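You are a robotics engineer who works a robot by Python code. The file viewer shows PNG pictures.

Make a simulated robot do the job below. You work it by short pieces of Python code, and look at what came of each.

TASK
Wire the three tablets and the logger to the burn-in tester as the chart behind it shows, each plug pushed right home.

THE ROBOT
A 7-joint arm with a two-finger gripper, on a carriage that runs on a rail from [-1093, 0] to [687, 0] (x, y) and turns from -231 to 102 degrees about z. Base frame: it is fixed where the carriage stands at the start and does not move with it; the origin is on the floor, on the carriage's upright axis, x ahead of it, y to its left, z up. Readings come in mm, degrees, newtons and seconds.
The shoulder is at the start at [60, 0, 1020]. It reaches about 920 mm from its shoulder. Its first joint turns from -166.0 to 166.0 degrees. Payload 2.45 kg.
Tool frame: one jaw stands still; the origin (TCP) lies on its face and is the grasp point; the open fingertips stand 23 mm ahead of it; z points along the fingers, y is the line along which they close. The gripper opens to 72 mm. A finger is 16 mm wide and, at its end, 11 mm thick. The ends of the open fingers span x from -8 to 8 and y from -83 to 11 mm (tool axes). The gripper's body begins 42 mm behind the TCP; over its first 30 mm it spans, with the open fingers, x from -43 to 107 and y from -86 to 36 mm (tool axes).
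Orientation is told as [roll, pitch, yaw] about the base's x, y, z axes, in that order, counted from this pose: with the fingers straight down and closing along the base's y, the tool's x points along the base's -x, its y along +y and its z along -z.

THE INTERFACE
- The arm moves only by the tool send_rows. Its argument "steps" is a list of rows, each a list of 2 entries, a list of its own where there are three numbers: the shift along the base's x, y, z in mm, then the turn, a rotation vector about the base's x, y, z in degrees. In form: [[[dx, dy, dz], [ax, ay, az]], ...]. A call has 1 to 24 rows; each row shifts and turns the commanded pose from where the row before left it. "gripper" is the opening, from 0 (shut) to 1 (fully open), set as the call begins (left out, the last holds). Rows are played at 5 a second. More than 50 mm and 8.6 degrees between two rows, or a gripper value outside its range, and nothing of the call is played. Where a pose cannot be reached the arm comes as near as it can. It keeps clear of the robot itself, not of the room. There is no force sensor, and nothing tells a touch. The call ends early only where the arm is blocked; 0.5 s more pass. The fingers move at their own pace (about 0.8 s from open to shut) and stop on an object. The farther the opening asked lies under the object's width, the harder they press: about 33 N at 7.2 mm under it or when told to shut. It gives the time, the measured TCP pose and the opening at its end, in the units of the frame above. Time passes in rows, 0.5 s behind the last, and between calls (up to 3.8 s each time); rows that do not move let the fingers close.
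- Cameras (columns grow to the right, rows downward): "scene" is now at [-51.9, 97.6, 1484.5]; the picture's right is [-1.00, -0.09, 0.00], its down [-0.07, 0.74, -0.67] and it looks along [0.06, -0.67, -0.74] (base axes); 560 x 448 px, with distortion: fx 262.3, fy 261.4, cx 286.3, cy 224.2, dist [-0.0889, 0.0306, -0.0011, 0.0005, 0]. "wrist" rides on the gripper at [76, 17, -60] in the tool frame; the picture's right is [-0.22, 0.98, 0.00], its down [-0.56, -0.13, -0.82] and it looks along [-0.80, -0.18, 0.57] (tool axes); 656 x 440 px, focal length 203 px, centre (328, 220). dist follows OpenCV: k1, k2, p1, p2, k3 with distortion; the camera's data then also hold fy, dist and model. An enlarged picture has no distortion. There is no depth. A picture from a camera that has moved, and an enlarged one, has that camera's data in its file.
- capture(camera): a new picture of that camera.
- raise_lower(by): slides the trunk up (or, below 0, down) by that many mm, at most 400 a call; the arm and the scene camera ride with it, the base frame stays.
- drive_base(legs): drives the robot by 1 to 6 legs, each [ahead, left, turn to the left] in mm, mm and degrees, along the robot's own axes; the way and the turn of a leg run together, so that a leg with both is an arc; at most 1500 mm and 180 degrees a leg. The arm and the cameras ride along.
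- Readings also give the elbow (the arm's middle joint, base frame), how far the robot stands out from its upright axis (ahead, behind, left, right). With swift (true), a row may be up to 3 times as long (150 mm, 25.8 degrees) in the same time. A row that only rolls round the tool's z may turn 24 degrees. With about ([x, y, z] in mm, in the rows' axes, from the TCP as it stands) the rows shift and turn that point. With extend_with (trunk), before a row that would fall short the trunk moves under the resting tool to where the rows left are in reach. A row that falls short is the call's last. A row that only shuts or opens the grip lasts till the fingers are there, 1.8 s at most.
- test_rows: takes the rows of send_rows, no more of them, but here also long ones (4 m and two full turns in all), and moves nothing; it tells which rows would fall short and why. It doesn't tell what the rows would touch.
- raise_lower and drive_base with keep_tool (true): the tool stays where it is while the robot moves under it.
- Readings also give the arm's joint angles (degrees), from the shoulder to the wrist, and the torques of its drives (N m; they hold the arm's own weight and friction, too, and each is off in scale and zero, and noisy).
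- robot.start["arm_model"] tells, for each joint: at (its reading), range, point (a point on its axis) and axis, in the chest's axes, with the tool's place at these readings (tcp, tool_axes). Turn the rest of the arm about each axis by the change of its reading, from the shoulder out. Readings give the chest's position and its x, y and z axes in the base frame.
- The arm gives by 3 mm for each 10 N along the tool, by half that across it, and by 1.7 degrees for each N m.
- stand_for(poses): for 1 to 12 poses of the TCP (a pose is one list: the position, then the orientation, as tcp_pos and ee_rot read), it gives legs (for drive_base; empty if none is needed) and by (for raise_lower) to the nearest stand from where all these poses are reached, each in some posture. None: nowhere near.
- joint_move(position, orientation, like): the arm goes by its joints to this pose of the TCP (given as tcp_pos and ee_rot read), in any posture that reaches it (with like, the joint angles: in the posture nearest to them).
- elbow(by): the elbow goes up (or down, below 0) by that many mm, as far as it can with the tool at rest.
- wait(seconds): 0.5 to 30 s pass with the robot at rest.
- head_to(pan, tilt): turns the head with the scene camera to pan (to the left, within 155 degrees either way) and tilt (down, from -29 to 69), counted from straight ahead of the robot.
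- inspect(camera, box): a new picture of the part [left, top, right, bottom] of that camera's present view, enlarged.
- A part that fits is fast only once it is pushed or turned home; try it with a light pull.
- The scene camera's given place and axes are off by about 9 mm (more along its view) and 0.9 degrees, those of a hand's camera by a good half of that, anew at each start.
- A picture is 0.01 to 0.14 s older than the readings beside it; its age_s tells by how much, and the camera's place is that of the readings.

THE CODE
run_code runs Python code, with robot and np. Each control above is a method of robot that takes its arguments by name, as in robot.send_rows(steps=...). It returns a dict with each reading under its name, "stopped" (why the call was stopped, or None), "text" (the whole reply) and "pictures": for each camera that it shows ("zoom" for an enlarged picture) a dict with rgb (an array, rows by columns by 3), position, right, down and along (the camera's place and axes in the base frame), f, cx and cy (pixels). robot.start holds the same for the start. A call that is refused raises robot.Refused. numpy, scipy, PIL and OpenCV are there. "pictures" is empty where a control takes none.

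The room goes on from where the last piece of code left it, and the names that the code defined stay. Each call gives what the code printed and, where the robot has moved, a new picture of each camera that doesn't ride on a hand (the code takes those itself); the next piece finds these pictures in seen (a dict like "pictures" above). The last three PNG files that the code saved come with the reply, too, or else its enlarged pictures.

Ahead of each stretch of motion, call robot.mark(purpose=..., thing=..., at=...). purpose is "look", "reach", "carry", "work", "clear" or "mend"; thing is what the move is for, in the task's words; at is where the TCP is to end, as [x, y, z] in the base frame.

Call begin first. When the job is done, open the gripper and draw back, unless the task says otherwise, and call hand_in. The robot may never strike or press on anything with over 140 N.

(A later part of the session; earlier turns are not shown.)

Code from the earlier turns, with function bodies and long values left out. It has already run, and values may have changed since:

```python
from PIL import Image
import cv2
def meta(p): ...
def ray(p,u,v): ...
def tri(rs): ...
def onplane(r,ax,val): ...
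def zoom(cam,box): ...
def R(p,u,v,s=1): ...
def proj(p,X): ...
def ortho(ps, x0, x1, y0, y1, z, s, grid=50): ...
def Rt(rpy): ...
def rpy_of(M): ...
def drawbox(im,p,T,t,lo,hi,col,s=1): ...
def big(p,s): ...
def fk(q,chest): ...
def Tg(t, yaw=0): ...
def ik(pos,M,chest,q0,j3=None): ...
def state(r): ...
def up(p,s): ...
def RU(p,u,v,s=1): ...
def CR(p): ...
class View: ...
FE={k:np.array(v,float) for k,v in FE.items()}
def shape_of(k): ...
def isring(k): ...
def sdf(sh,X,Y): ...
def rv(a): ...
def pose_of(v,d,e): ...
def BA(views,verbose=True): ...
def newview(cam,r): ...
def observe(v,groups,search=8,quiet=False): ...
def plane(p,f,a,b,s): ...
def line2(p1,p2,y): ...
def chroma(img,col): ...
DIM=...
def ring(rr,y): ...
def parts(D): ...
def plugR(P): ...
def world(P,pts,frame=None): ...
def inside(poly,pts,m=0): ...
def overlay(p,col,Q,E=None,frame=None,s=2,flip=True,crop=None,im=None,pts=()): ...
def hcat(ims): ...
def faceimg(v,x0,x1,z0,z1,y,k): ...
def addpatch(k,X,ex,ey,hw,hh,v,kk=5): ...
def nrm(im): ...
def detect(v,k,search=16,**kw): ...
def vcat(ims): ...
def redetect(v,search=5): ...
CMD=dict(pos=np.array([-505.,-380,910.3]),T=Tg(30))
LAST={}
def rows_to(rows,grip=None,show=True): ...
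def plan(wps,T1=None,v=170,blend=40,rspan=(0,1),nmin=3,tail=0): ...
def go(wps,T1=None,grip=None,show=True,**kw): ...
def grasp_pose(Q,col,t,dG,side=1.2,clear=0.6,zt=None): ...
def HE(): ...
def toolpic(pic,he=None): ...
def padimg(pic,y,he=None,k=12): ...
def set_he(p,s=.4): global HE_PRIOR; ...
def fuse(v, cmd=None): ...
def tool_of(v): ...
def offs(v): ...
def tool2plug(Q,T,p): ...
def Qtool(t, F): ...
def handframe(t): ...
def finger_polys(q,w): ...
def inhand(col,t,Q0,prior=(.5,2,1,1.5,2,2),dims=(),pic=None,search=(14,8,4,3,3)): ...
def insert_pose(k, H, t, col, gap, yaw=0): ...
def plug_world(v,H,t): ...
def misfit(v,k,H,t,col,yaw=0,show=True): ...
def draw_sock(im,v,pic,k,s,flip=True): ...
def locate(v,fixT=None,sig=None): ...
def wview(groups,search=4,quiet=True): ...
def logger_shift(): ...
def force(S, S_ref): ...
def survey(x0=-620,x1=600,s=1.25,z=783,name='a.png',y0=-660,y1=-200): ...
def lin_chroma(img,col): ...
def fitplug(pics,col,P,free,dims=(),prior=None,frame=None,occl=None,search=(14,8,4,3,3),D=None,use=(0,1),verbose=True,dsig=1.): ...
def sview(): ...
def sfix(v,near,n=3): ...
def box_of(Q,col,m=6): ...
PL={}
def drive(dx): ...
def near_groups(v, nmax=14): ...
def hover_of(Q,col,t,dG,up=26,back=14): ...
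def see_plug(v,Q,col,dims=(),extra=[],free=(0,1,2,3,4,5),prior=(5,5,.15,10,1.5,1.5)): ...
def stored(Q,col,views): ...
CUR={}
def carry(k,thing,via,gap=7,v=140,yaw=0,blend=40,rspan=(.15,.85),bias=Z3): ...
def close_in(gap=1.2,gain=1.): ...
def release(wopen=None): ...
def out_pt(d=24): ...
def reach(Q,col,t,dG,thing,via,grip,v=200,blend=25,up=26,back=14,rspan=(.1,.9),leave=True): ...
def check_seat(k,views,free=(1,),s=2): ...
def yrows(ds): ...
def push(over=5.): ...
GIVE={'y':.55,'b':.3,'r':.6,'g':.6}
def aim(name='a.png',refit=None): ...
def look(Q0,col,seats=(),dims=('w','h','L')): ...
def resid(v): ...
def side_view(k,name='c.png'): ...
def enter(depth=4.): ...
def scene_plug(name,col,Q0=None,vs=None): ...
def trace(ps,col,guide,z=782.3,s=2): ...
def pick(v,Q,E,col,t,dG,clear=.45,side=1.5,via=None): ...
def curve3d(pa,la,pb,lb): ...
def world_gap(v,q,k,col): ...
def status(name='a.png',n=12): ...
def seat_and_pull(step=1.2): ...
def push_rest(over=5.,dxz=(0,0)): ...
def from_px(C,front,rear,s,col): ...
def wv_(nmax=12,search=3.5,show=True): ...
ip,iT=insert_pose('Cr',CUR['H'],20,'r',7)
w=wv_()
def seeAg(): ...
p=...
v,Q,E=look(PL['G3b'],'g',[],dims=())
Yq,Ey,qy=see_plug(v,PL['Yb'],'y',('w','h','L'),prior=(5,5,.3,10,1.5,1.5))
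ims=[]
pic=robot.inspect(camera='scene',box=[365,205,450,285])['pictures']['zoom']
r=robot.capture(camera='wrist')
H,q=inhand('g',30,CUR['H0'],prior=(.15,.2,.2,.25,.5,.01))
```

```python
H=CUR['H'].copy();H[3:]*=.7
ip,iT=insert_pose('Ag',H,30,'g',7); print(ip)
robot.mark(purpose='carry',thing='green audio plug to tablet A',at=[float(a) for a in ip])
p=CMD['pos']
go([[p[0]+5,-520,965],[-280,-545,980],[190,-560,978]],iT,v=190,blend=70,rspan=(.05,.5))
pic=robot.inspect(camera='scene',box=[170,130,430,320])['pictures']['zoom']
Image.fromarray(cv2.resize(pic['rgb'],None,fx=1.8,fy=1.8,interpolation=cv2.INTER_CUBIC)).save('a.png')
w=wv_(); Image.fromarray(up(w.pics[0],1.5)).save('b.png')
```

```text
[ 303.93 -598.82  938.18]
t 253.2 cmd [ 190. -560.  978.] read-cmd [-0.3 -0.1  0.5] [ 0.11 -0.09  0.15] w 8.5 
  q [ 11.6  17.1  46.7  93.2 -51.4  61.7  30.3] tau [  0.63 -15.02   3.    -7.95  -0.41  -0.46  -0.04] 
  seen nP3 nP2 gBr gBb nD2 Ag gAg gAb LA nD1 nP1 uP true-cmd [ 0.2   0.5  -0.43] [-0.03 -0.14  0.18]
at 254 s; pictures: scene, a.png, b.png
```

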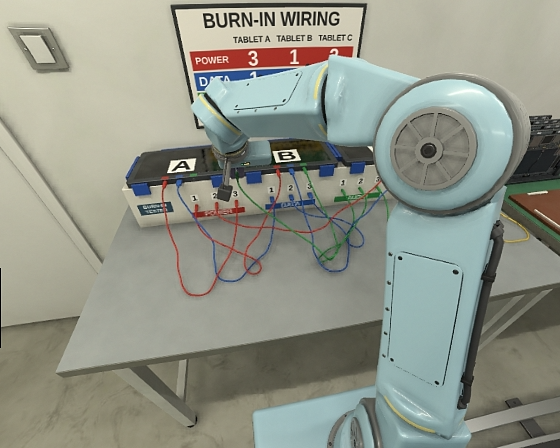

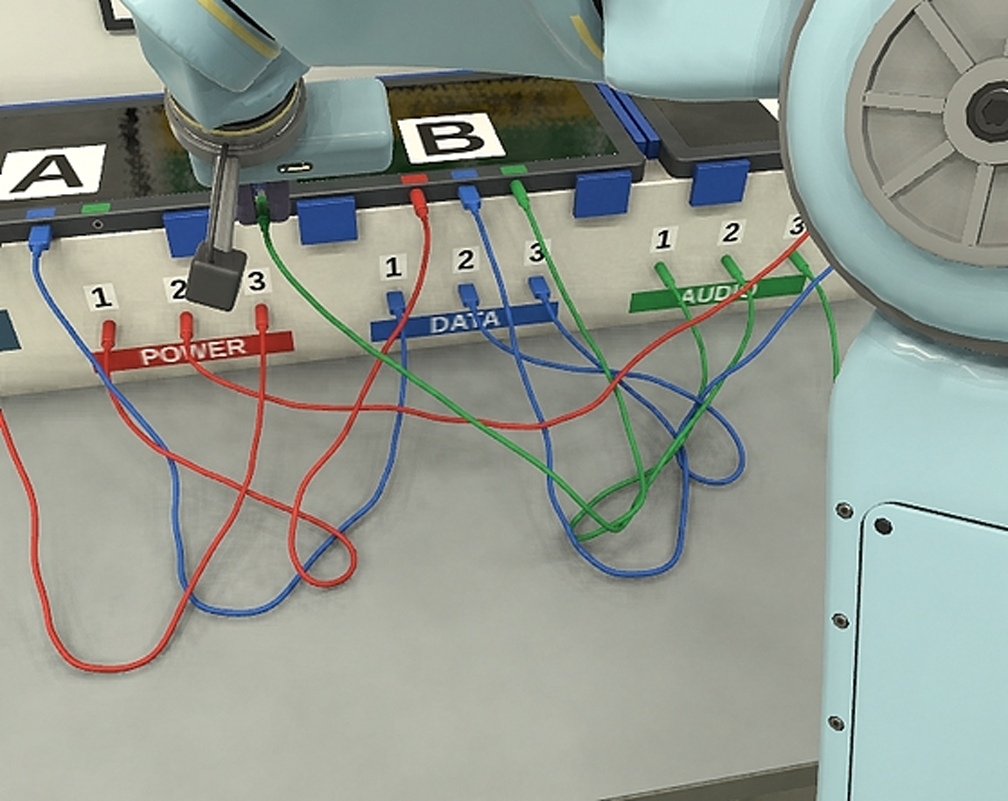

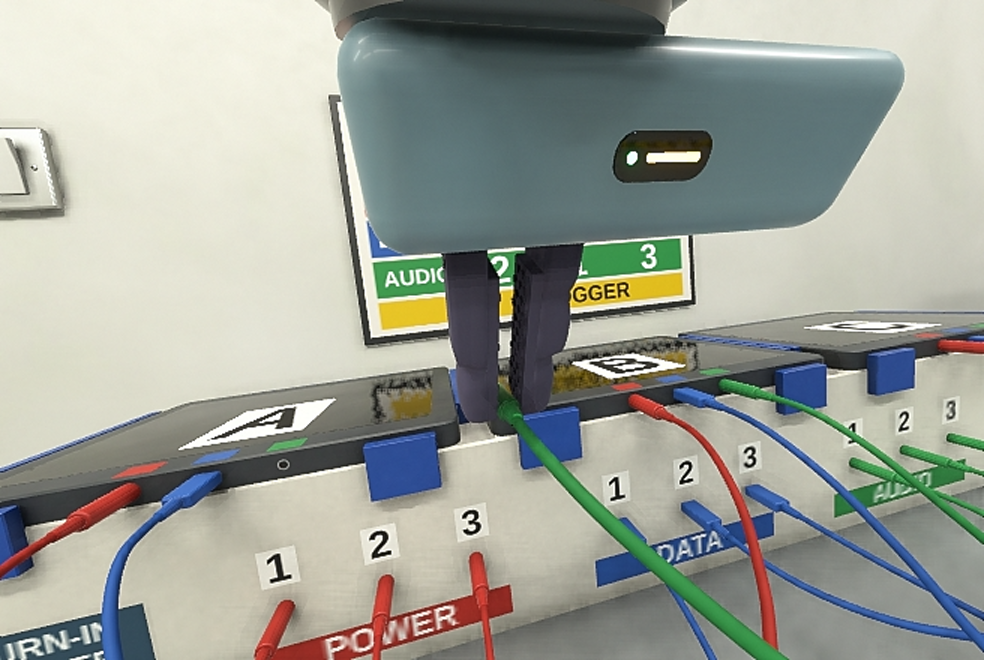

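```python
pic=robot.inspect(camera='scene',box=[300,205,372,275])['pictures']['zoom']
Image.fromarray(cv2.resize(pic['rgb'],None,fx=2.2,fy=2.2,interpolation=cv2.INTER_CUBIC)).save('a.png')
pic=robot.inspect(camera='scene',box=[308,232,348,268])['pictures']['zoom']
Image.fromarray(cv2.resize(pic['rgb'],None,fx=2,fy=2,interpolation=cv2.INTER_CUBIC)).save('b.png')
H,q=inhand('g',30,CUR['Hg'],prior=(.3,.02,.3,.7,1.,.01),search=(8,4,3,3))
Image.fromarray(overlay(q,'g',H,frame=handframe(30),s=1.5)).save('c.png')
```

```text
fit [ -3.23 -24.8  -20.02  -0.24   0.41  -0.  ] {} n 75 med 0.35 bad 6
at 254 s; pictures: a.png, b.png, c.png
```

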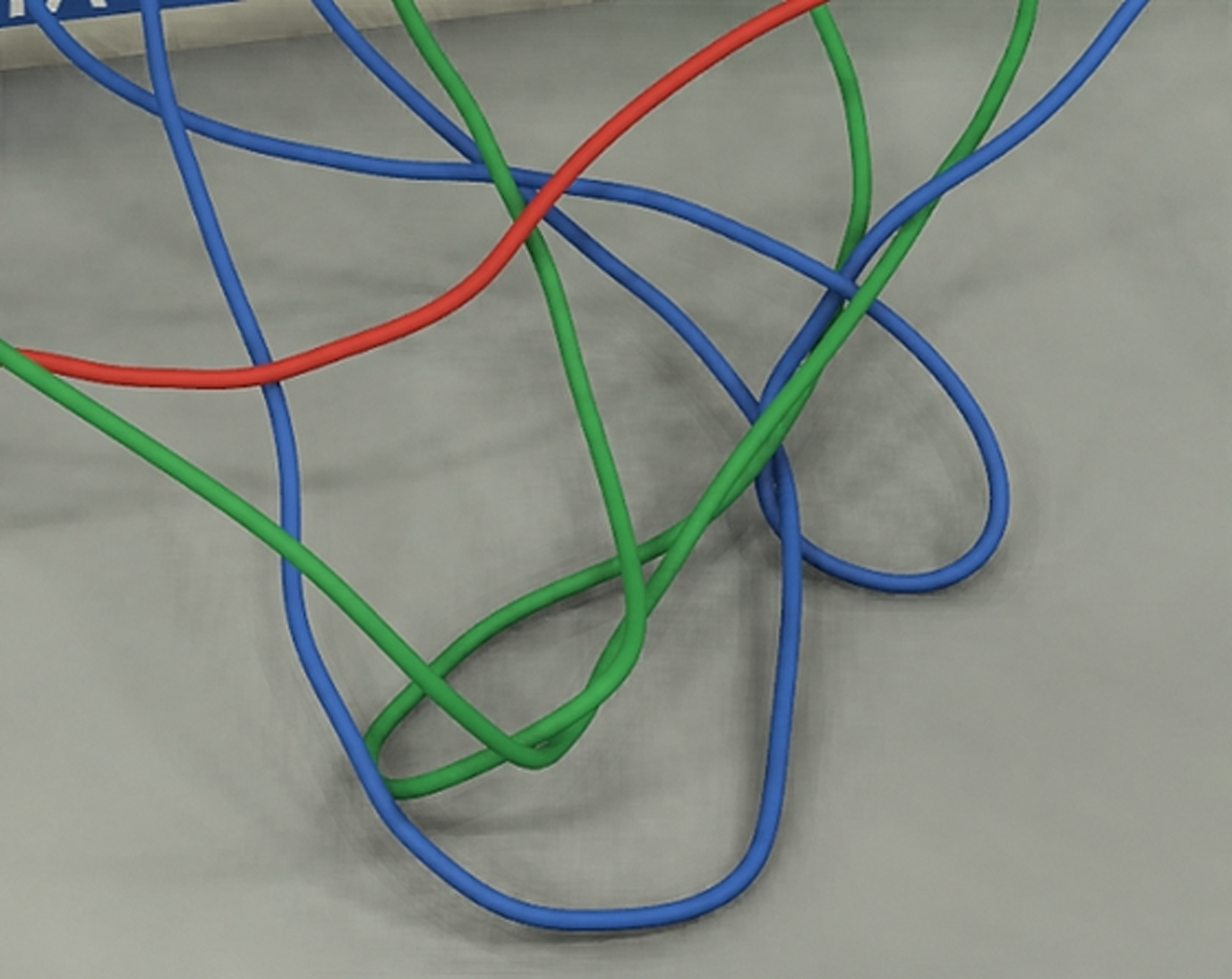

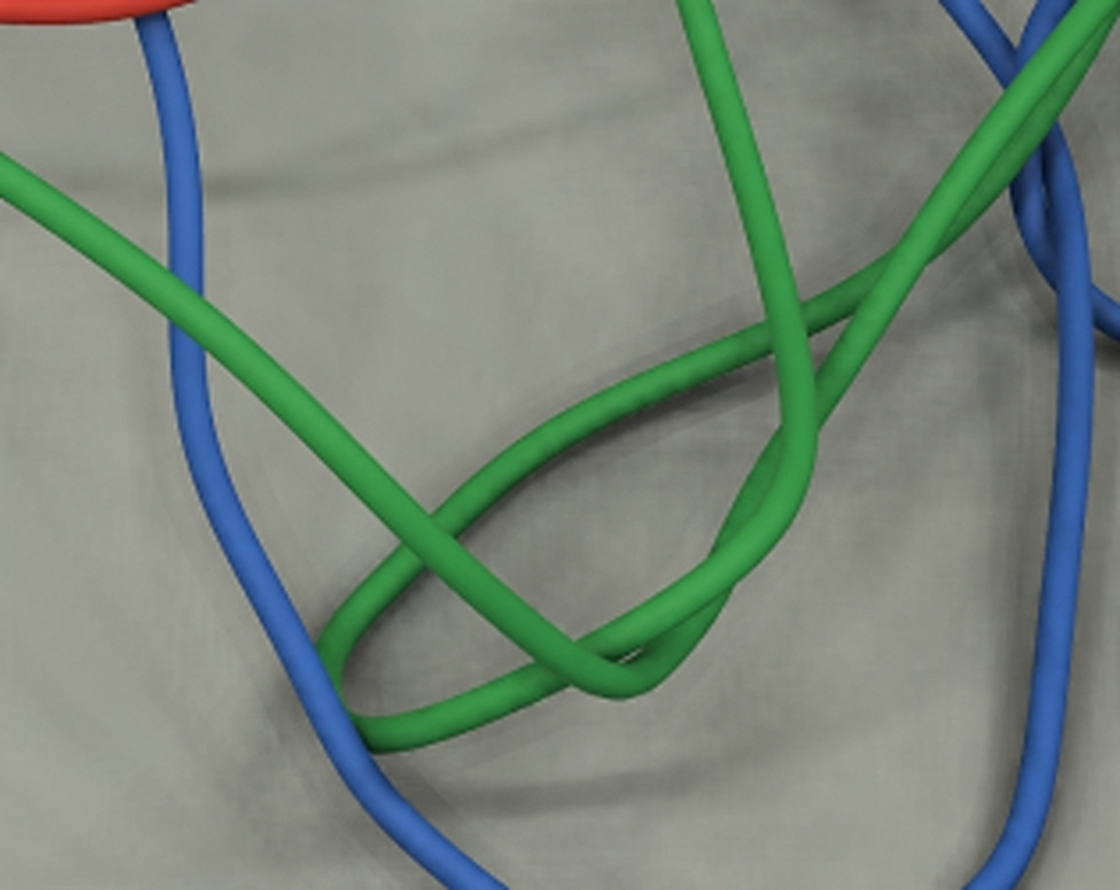

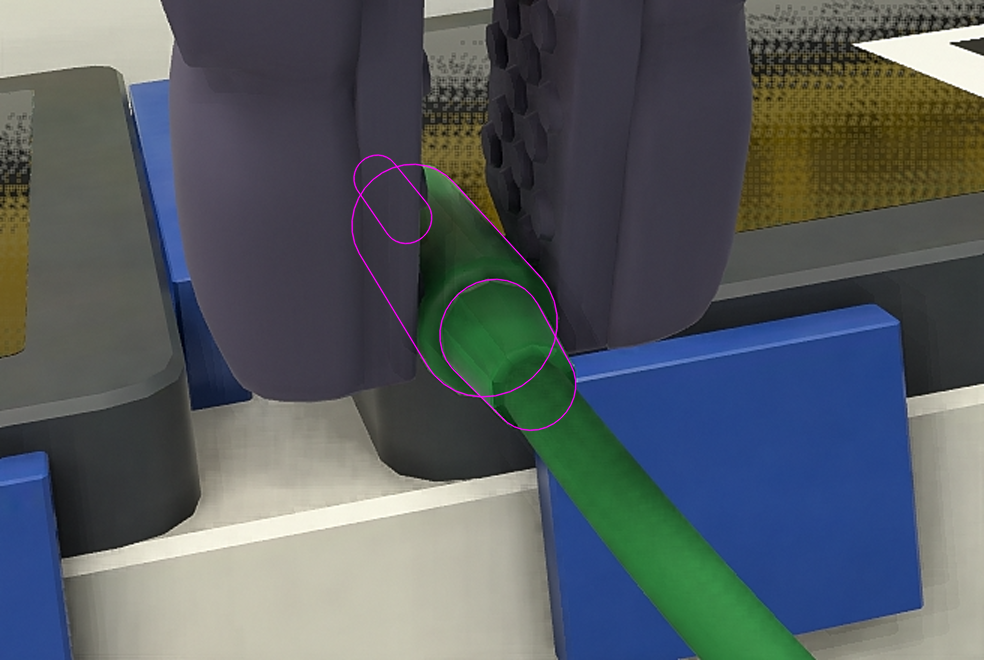

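```python
go([[272,-574,962]],None,v=80)
pic=robot.inspect(camera='scene',box=[230,160,390,288])['pictures']['zoom']
Image.fromarray(cv2.resize(pic['rgb'],None,fx=2.1,fy=2.1,interpolation=cv2.INTER_CUBIC)).save('a.png')
w=wv_(); Image.fromarray(up(w.pics[0],1.5)).save('b.png')
```

```text
t 255.7 cmd [ 272. -574.  962.] read-cmd [-1.5  0.9 -1.5] [ 0.11 -0.17  0.2 ] w 8.5 
  q [ -2.7  25.3  43.7  84.6 -61.9  68.7  38.4] tau [ -0.08 -18.64   3.78  -7.25  -0.53  -0.45   0.05] 
  seen Ag gAg gAb nP2 nP1 gAr nD1 tP tBT true-cmd [-0.42  0.26 -0.28] [ 0.03 -0.11  0.16]
at 256 s; pictures: scene, a.png, b.png
```

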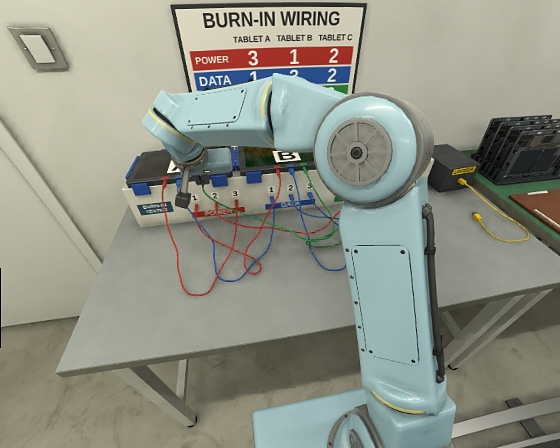

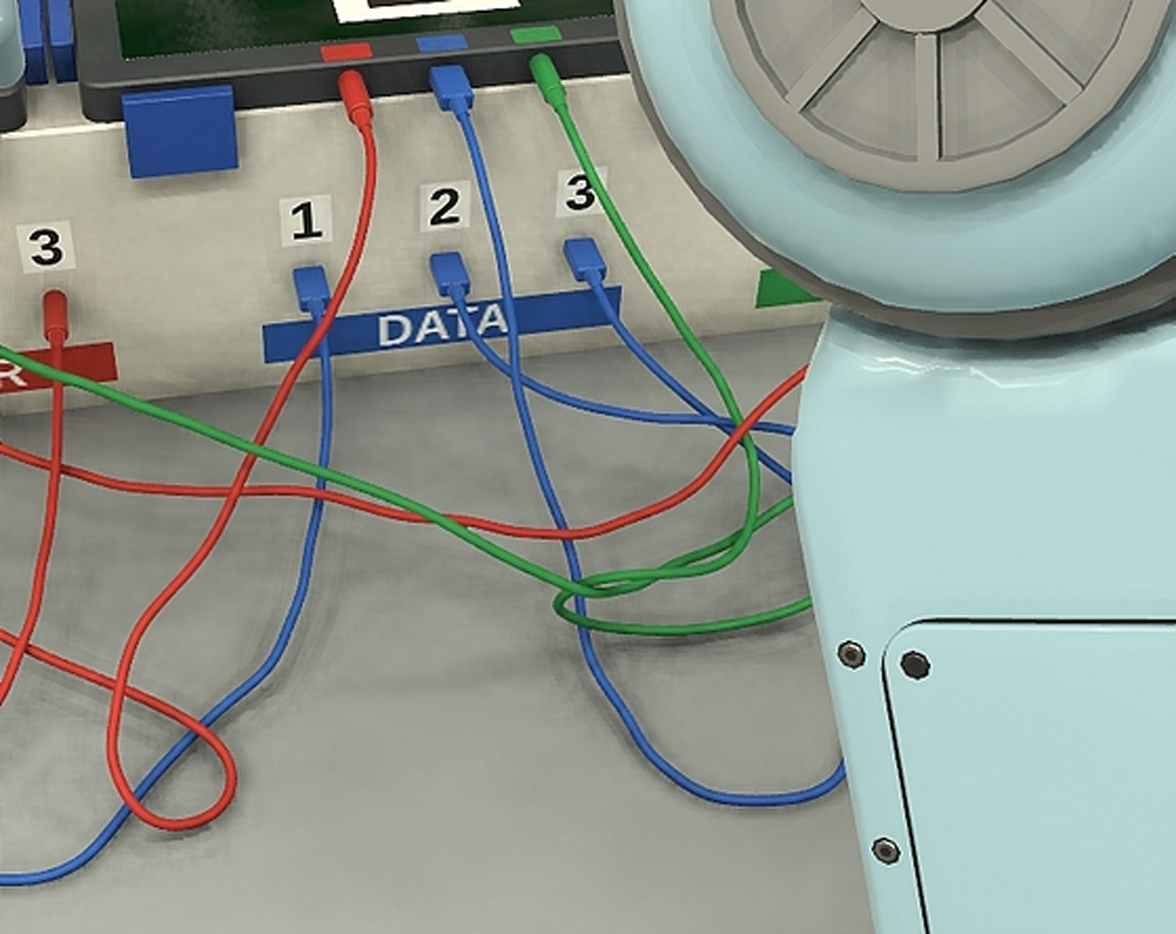

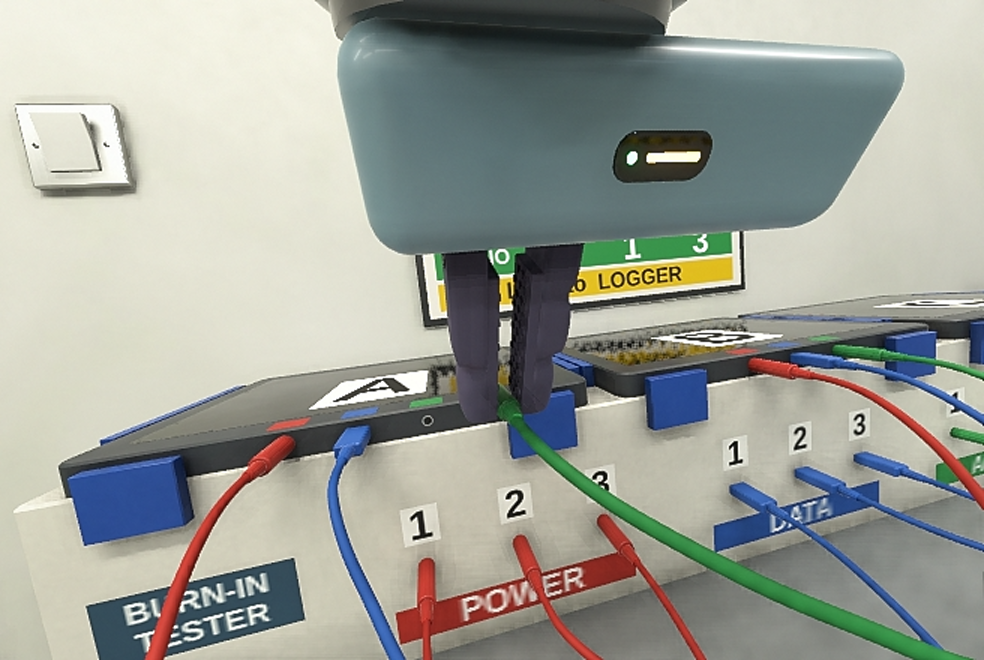

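```python
CUR['k']='Ag';CUR['thing']='green audio plug to tablet A'
go([ip+[-6,8,5],ip],iT,v=70,blend=12)
v=aim()
pic=robot.inspect(camera='scene',box=[200,160,360,288])['pictures']['zoom']
Image.fromarray(cv2.resize(pic['rgb'],None,fx=1.8,fy=1.8,interpolation=cv2.INTER_CUBIC)).save('b.png')
```

```text
t 257.5 cmd [ 303.93 -598.82  938.18] read-cmd [-0.43 -0.98 -0.48] [ 0.11 -0.09  0.15] w 8.5 
  q [ -8.7  31.4  40.8  78.7 -65.8  70.   40.2] tau [ -0.28 -21.38   3.6   -7.89  -0.53  -0.39   0.01] 
  seen nP1 nP3 nD1 tBT lP tP nD2 nD3 true-cmd [-0.4  -0.43  0.13] [ 0.16 -0.15  0.2 ]
fit [ -3.17 -24.8  -20.05  -0.09   0.45  -0.  ] {} n 63 med 0.27 bad 2
  tip-socket [-0.22  6.62  0.02] angles [ 0.16  0.16 -0.15]
at 258 s; pictures: scene, a.png, b.png
```

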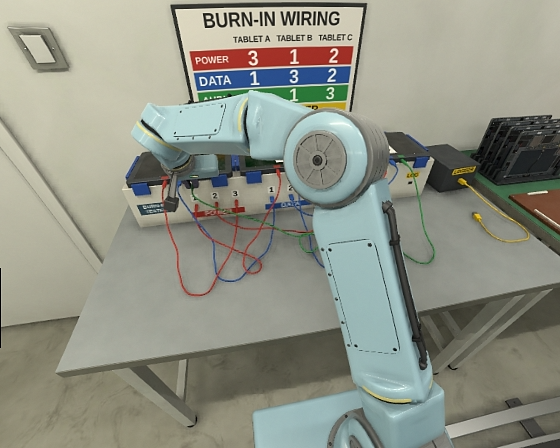

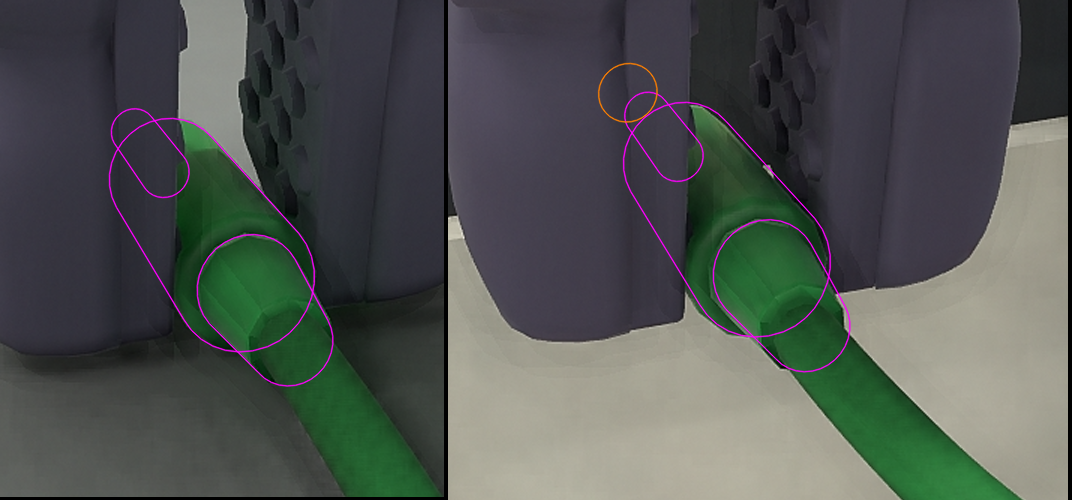

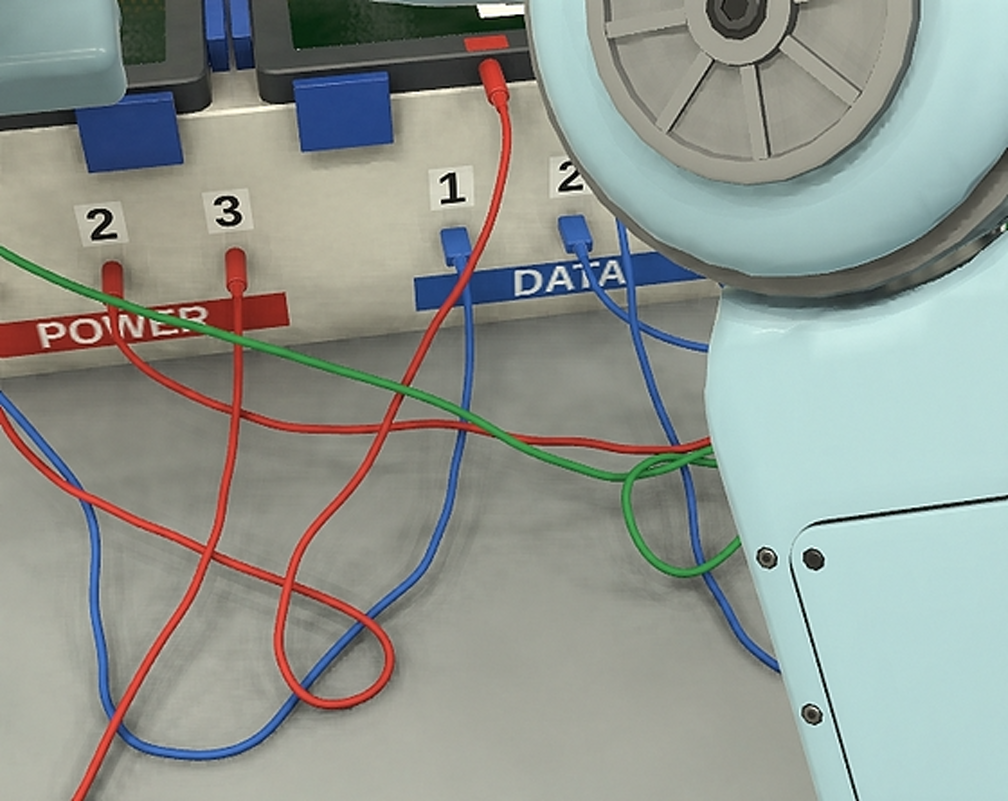

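```python
CUR['H'][0]=-3.3; CUR['e'][0]+=.17
close_in(1.5); v=aim()
```

```text
seen nP1 nP3 nD1 tBT tP nD2 nD3 true-cmd [-0.42 -0.17 -0.03] [ 0.1  -0.14  0.21]
fit [ -3.2  -24.8  -19.99  -0.14   0.3   -0.  ] {} n 56 med 0.32 bad 2
  tip-socket [-0.02  1.73 -0.12] angles [ 0.16  0.11 -0.15]
at 259 s; pictures: scene, a.png
```

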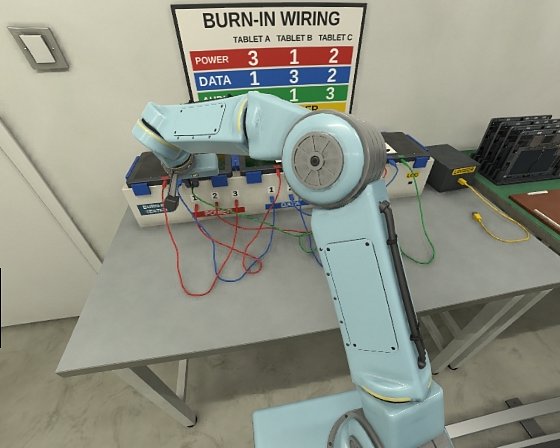

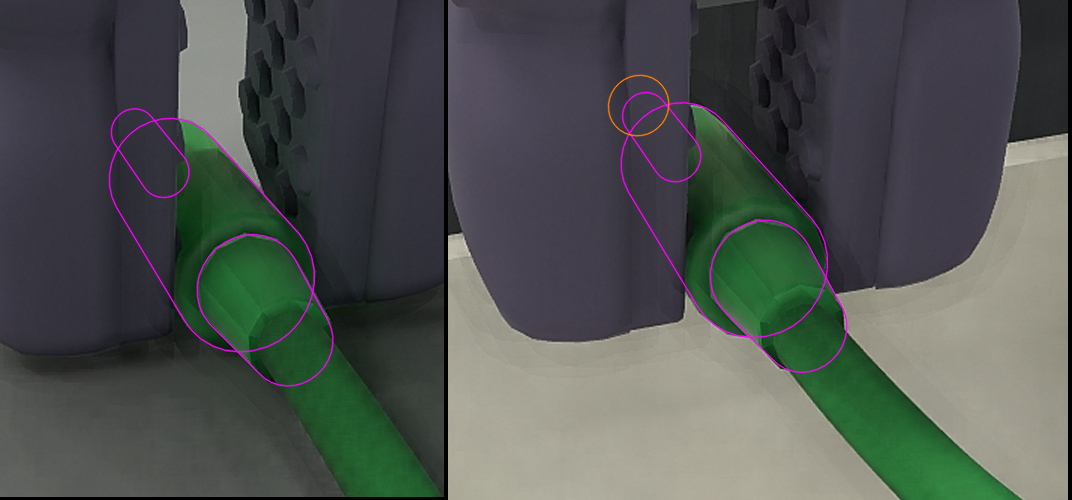

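```python
d=enter(); assert d>2
push_rest(6.); seat_and_pull()
```

```text
front-socket [ 0.02 10.6   0.13] slip [ 0.   -0.49 -0.05 -0.08 -0.71] lag [-0.28  1.41  0.09] F [ 1.41 -1.97 -0.76] n 5
    plug itself: gap 10.09 (n 59 med 0.37)
  tip depth 2.4 lag 1.6
  front-socket [ 0.32 -0.02  0.44] slip [-0.22 -0.25 -0.17 -0.62 -0.28] lag [0.15 5.62 0.61] F [  3.78 -15.65   2.79] n 3
    plug itself: gap -1.33 (n 73 med 0.31)
  front-socket [0.36 0.06 0.46] slip [-0.2  -0.3  -0.15 -0.51 -0.41] lag [0.16 6.89 0.65] F [  4.84 -19.19   0.42] n 2
    plug itself: gap -1.32 (n 71 med 0.31)
  front-socket [ 0.03 -0.1   0.39] slip [-0.17 -0.31 -0.25 -0.42 -0.26] lag [-0.37 -1.97  0.28] F [-2.05  4.95  0.14] n 5
    plug itself: gap -0.51 (n 70 med 0.43)
  PULL moved out -0.17
at 262 s; pictures: scene, b.png
```

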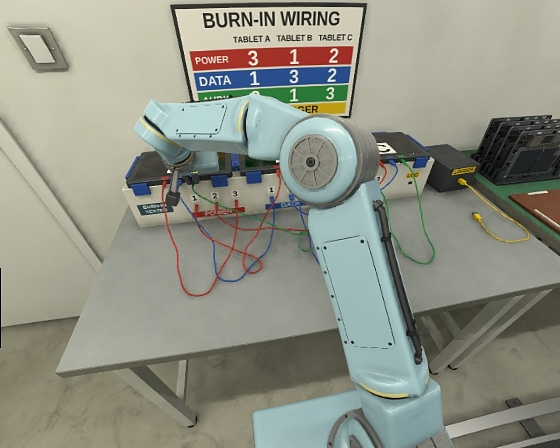

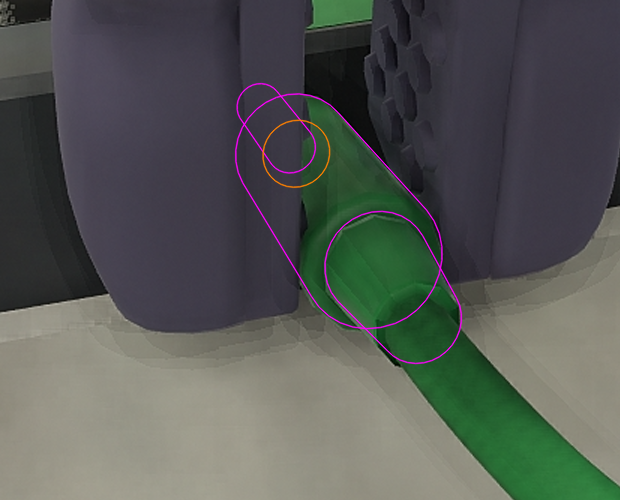

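```python
release()
o=out_pt(); go([o,[o[0]-45,-582,982]],None,v=150,blend=12)
w=wv_()
Image.fromarray(hcat([check_seat(k,[w],s=2) for k in ('Ar','Ab','Ag')])).save('a.png')
Image.fromarray(up(w.pics[0],1.5)).save('b.png')
```

```text
t 264.3 cmd [ 260.49 -582.    982.  ] read-cmd [-0.19 -0.9  -0.9 ] [ 0.41 -0.26  0.35] w 13.6 
  q [ -1.3  25.   44.   81.4 -60.6  71.3  33.5] tau [  0.22 -19.15   3.37  -7.95  -0.5   -0.39  -0.05] 
  seen gAg gAb LA nP2 nP1 gAr nP3 nD1 gBr nD2 true-cmd [-0.11  0.76 -0.35] [ 0.11 -0.3   0.29]
Ar body-face gap [ 0.07 -0.81  0.09] [0.07 0.75 0.  ] n 257 med 0.50
Ab body-face gap [ 0.03 -0.08  0.04] [-0.29 -1.76  0.  ] n 261 med 0.23
Ag body-face gap [-0.1  -1.05 -0.03] [ 1.4  -1.33  0.  ] n 200 med 0.29
at 264 s; pictures: scene, a.png, b.png
```

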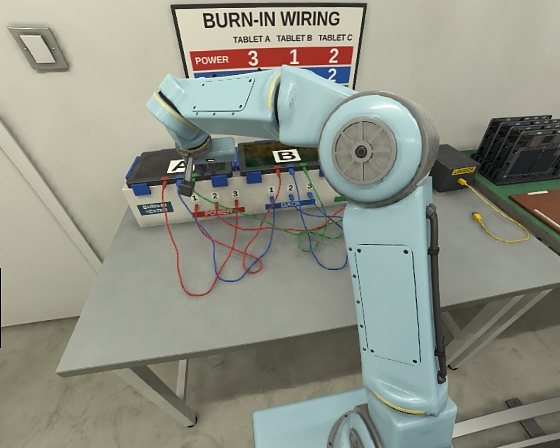

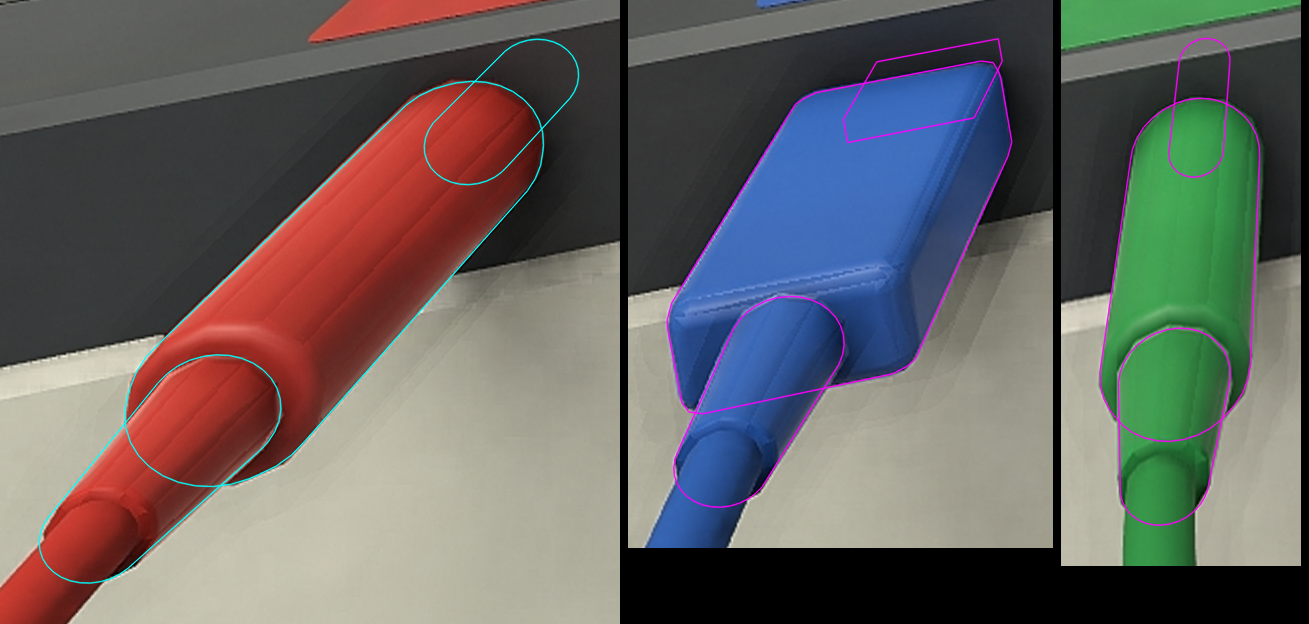

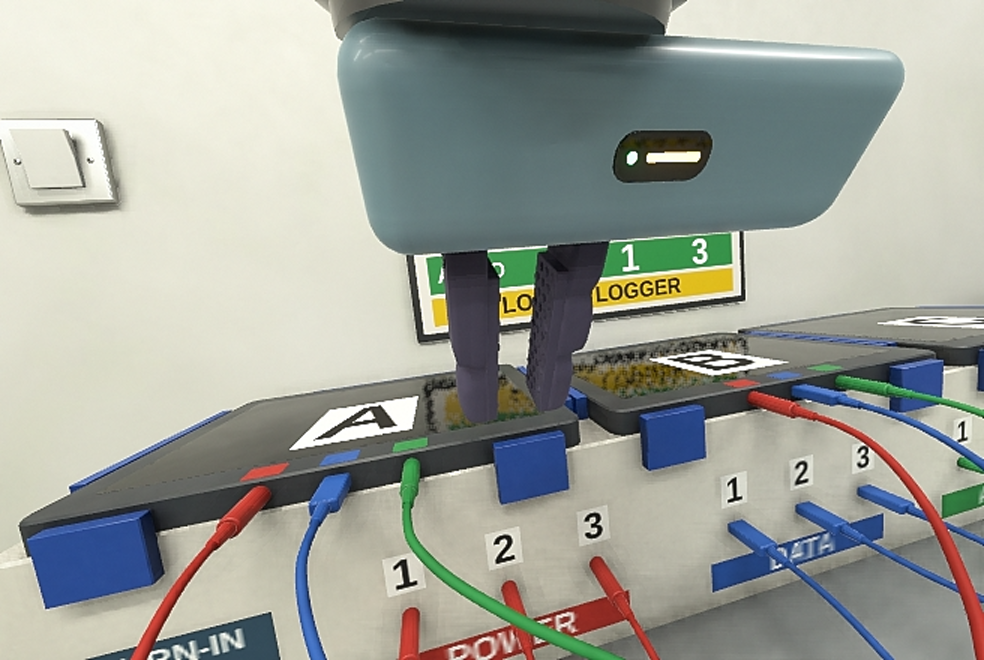

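```python
def sheet(keys,views,name,hh=330):
    ims=[]
    for k in keys:
        try: im=check_seat(k,views,s=2)
        except Exception as ex: print(k,'failed',ex); continue
        f=hh/im.shape[0]; im=cv2.resize(im,None,fx=f,fy=f,interpolation=cv2.INTER_AREA); cv2.putText(im,k,(5,20),0,.7,(255,255,0),2); ims.append(im)
    rows=[hcat(ims[i:i+3]) for i in range(0,len(ims),3)]; W=max(r_.shape[1] for r_ in rows)
    Image.fromarray(np.vstack([np.pad(r_,((0,4),(0,W-r_.shape[1]),(0,0))) for r_ in rows])).save(name)
sheet(['P1','P2','P3','D1','D2','D3','Br','Bb','Bg'],[w],'a.png',300)
```

```text
P1 body-face gap [-0.04 -0.9  -0.01] [ 1.67 -0.52  0.  ] n 167 med 0.25
P2 body-face gap [-0.04 -0.79  0.  ] [1.94 0.39 0.  ] n 177 med 0.42
P3 body-face gap [-0.01 -0.92  0.01] [-0.03  0.02  0.  ] n 218 med 0.09
D1 body-face gap [ 0.02 -0.17 -0.03] [-0.74 -0.5   0.  ] n 247 med 0.64
D2 body-face gap [-0.01  0.04  0.  ] [-0.24  0.5   0.  ] n 242 med 0.58
D3 body-face gap [ 0.01 -0.07 -0.02] [-0.3   0.13  0.  ] n 310 med 0.57
Br body-face gap [ 0.   -1.01 -0.02] [-0.15 -0.83  0.  ] n 284 med 0.33
Bb body-face gap [-0.01 -0.21  0.01] [ 0.03 -1.32  0.  ] n 288 med 0.42
Bg body-face gap [-0.04 -0.74  0.14] [0.1  0.07 0.  ] n 321 med 0.32
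at 264 s; pictures: none, as the robot has not moved
```

```python
reach(PL['Yb'],'y',30,14.5,'yellow log lead, plug for LOG',[lambda o,h:np.array([h[0]+45,-530,980.])],21,v=240,blend=80,up=30,back=16,leave=False,rspan=(.3,.9))
v,Q,E=look(PL['Yb'],'y',[],dims=('w','h','L'))
print(Q,E['n'],E['med'])
sheet(['P1','P2','P3','D1','D2','D3','Br','Bb','Bg'],[],'c.png',300) if False else None
```

```text
t 268.7 cmd [-476.76 -473.65  834.82] read-cmd [-1.14  1.45  1.28] [ 0.27 -0.16  0.06] w 20.9 
  q [ 79.7  39.8  41.8  85.1 -25.3  44.4 -37.8] tau [ -0.23 -23.43   5.24  -7.57   0.06  -0.39   0.02] 
  seen mLOG LOG nLOG true-cmd [-0.26  0.58 -0.18] [ 0.22 -0.24  0.08]
fit [-496.07 -510.77  786.28  -16.12    0.41    0.1 ] {'w': 13.88, 'h': 12.08, 'L': 21.93} n 278 med 0.07 bad 0
[-496.07 -510.77  786.28  -16.12    0.41    0.1 ] 278 0.06792511071962123
at 269 s; pictures: scene, a.png, b.png
```

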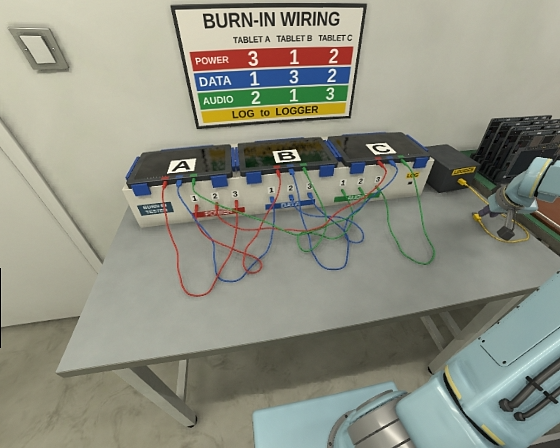

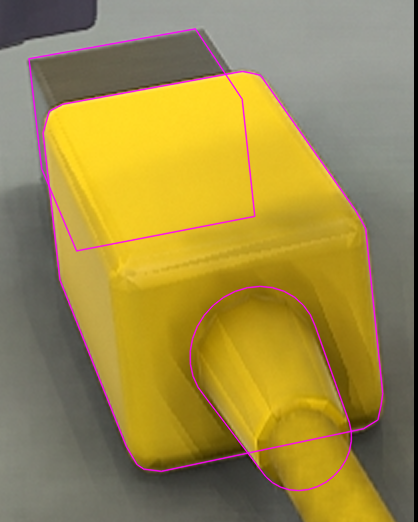

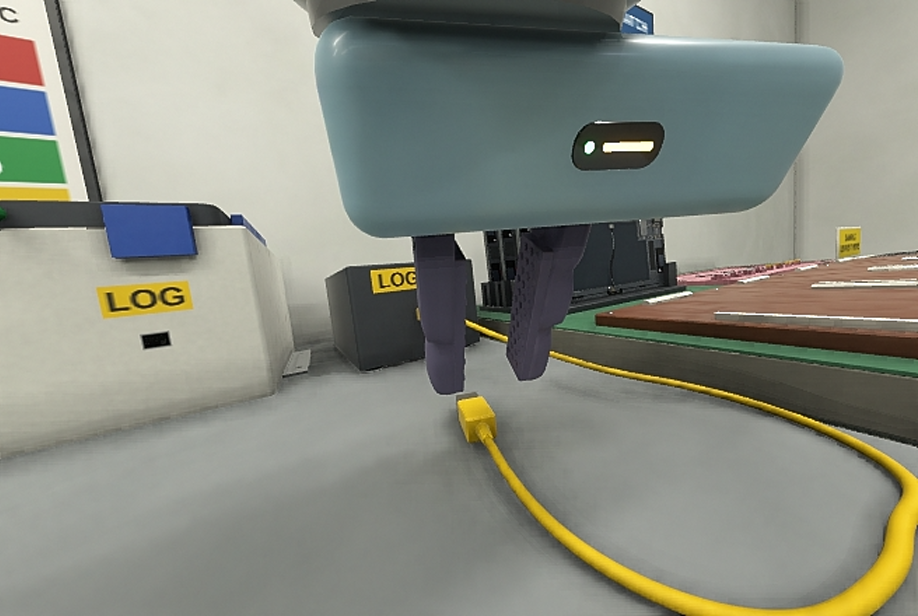

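```python
pick(v,Q,E,'y',30,14.5,clear=.5)
Image.fromarray(CUR['im']).save('a.png'); print(CUR['H'],FE['LGR'],FE['LOG'])
H=CUR['H'].copy();H[3:]*=.7
ip,iT=insert_pose('LOG',H,30,'y',0-DIM['y']['mL']); print('home TCP',ip)
for c in ([-43,36,-42],[-43,-86,-42],[-43,36,-72],[-8,11,23],[-8,0,0]): print(c,ip+iT@np.array(c))
pic=robot.inspect(camera='scene',box=[300,140,480,284])['pictures']['zoom']
Image.fromarray(cv2.resize(pic['rgb'],None,fx=1.9,fy=1.9,interpolation=cv2.INTER_CUBIC)).save('b.png')
```

```text
t 270.6 cmd [-480.72 -489.53  804.9 ] read-cmd [ 0.02  0.53 -0.4 ] [0.1  0.07 0.05] w 12.4 
  q [ 76.8  42.7  39.4  84.8 -25.7  39.8 -34.9] tau [ -0.32 -23.76   5.35  -7.24   0.08  -0.33  -0.01] 
  seen mLOG LOG nLOG true-cmd [-0.06  0.1  -0.25] [0.07 0.03 0.06]
fit [ -5.9  -24.67 -18.64   1.24   0.71  -0.88] {} n 148 med 0.17 bad 1
  expected [ -6.39 -24.67 -18.5    0.     0.63   0.  ] side gap was 1.75 tip over table 0.45
[ -6.22 -24.67 -18.55   0.43   0.66  -0.31] [-522.45 -645.99  824.71] [-333.3  -642.98  834.87]
home TCP [-326.88 -618.2   853.19]
[-43, 36, -42] [-290.75 -634.16  911.06]
[-43, -86, -42] [-412.75 -633.52  911.52]
[-43, 36, -72] [-290.57 -618.95  936.92]
[-8, 11, 23] [-316.04 -636.81  837.38]
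[-8, 0, 0] [-326.9  -625.09  857.25]
at 271 s; pictures: scene, a.png, b.png
```

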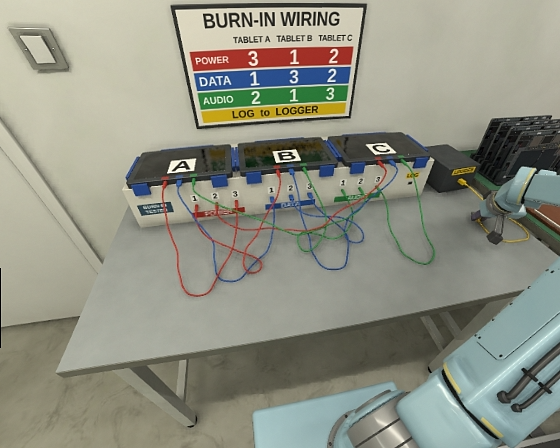

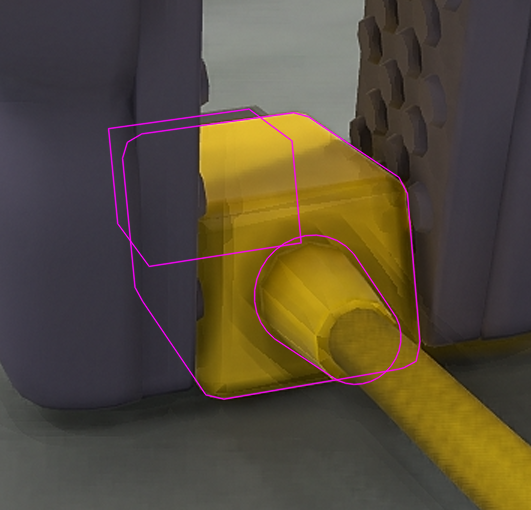

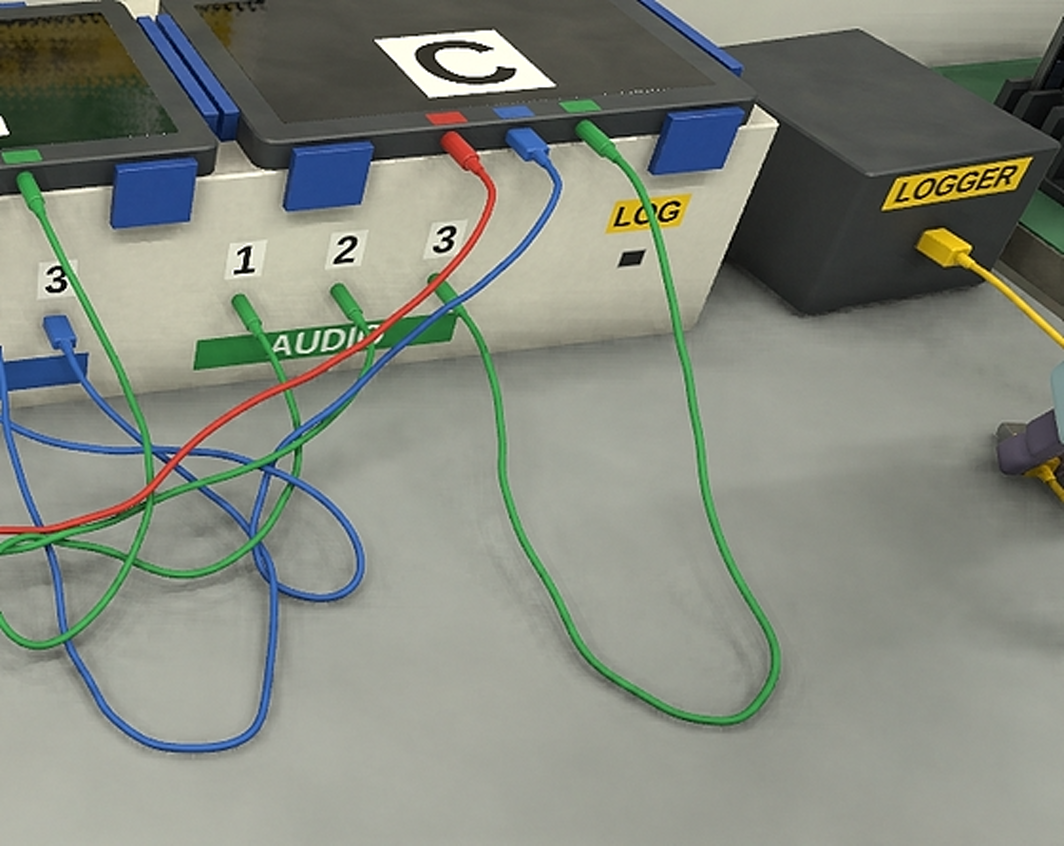

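```python
carry('LOG','yellow log plug to LOG',[lambda p,ip:np.array([p[0]+12,p[1]-8,850.]),lambda p,ip:ip+[-14,20,2]],v=130,blend=40,rspan=(.1,.7))
v=aim(); Image.fromarray(up(v.pics[0],1.4)).save('b.png')
pic=robot.inspect(camera='scene',box=[360,135,460,215])['pictures']['zoom']
Image.fromarray(cv2.resize(pic['rgb'],None,fx=1.5,fy=1.5,interpolation=cv2.INTER_CUBIC)).save('c.png')
```

```text
t 273.4 cmd [-326.88 -599.2   853.19] read-cmd [-0.52 -0.4  -0.69] [ 0.26 -0.22  0.  ] w 12.4 
  q [ 62.6  38.5  43.3  84.6 -27.7  45.4 -33.6] tau [ -0.43 -22.81   4.89  -7.1    0.    -0.49   0.03] 
  seen rU nU3 uU true-cmd [-0.35  0.09 -1.01] [ 0.28 -0.3  -0.11]
fit [ -5.83 -24.67 -18.65   1.35   0.75  -0.89] {} n 155 med 0.16 bad 4
  tip-socket [-0.3   7.2  -1.26] angles [ 0.02  0.48 -0.39]
at 273 s; pictures: scene, a.png, b.png, c.png
```

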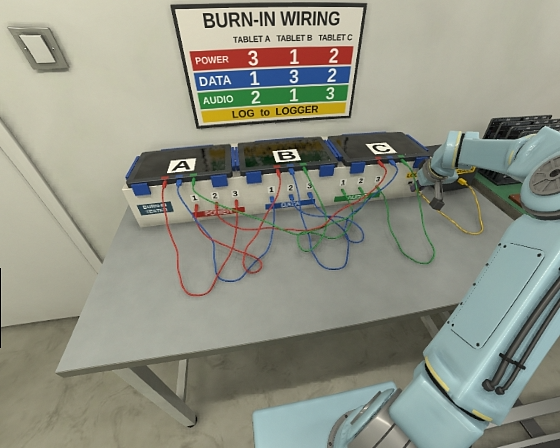

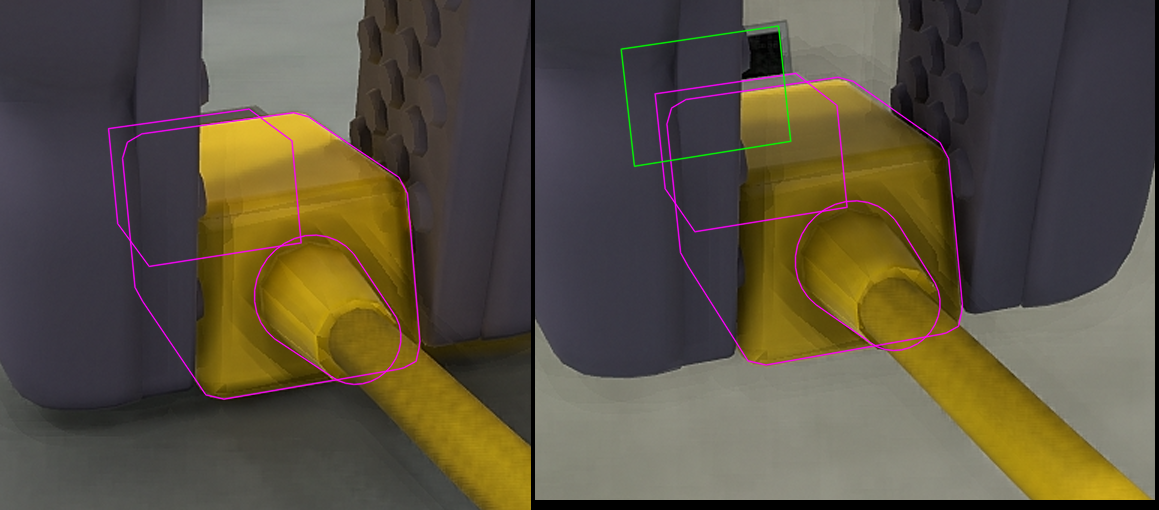

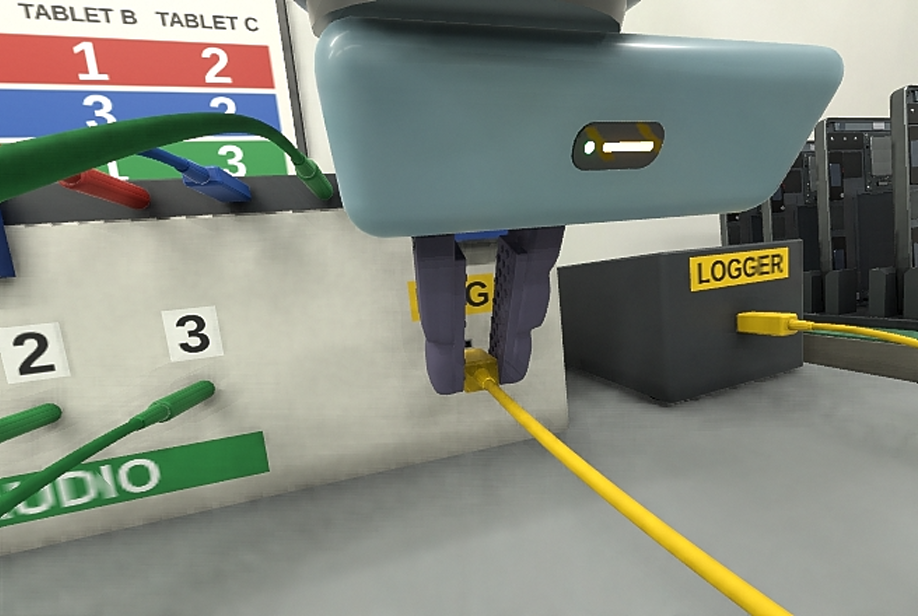

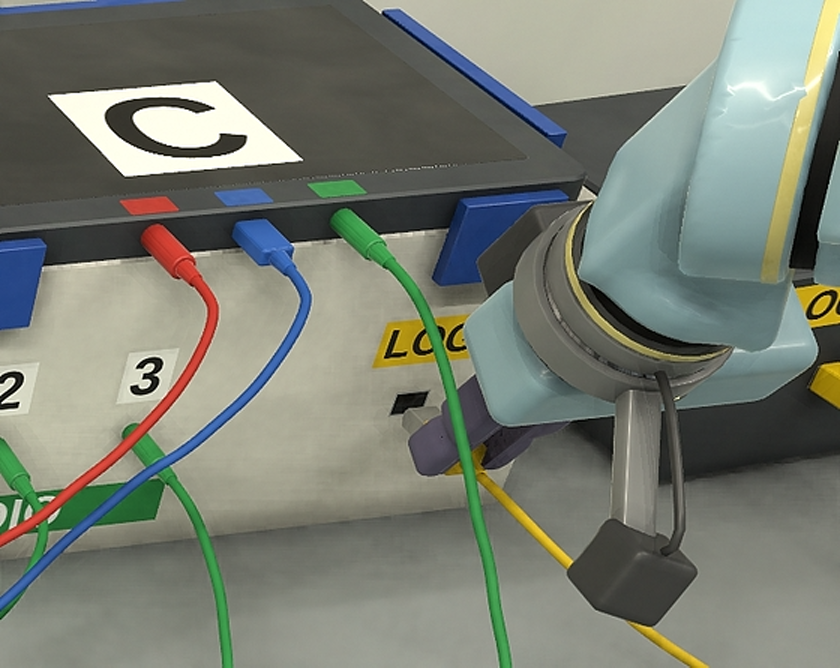

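```python
close_in(1.5); v=aim()
q=CUR['q']; im=draw_sock(overlay(q,'y',CUR['H'],frame=handframe(30),s=4),v,q,'LOG',4)
raw=cv2.resize(q['rgb'][::-1,::-1],None,fx=4,fy=4,interpolation=cv2.INTER_CUBIC)
sl=(slice(150,600),slice(900,1500))
Image.fromarray(hcat([im[sl],raw[sl]])).save('b.png')
```

```text
seen rU nU3 uU true-cmd [-0.23  0.17 -1.12] [ 0.29 -0.29 -0.12]
fit [ -5.84 -24.67 -18.64   1.32   0.73  -0.86] {} n 153 med 0.16 bad 4
  tip-socket [ 0.12  1.58 -0.12] angles [ 0.01  0.49 -0.38]
at 274 s; pictures: scene, a.png, b.png
```

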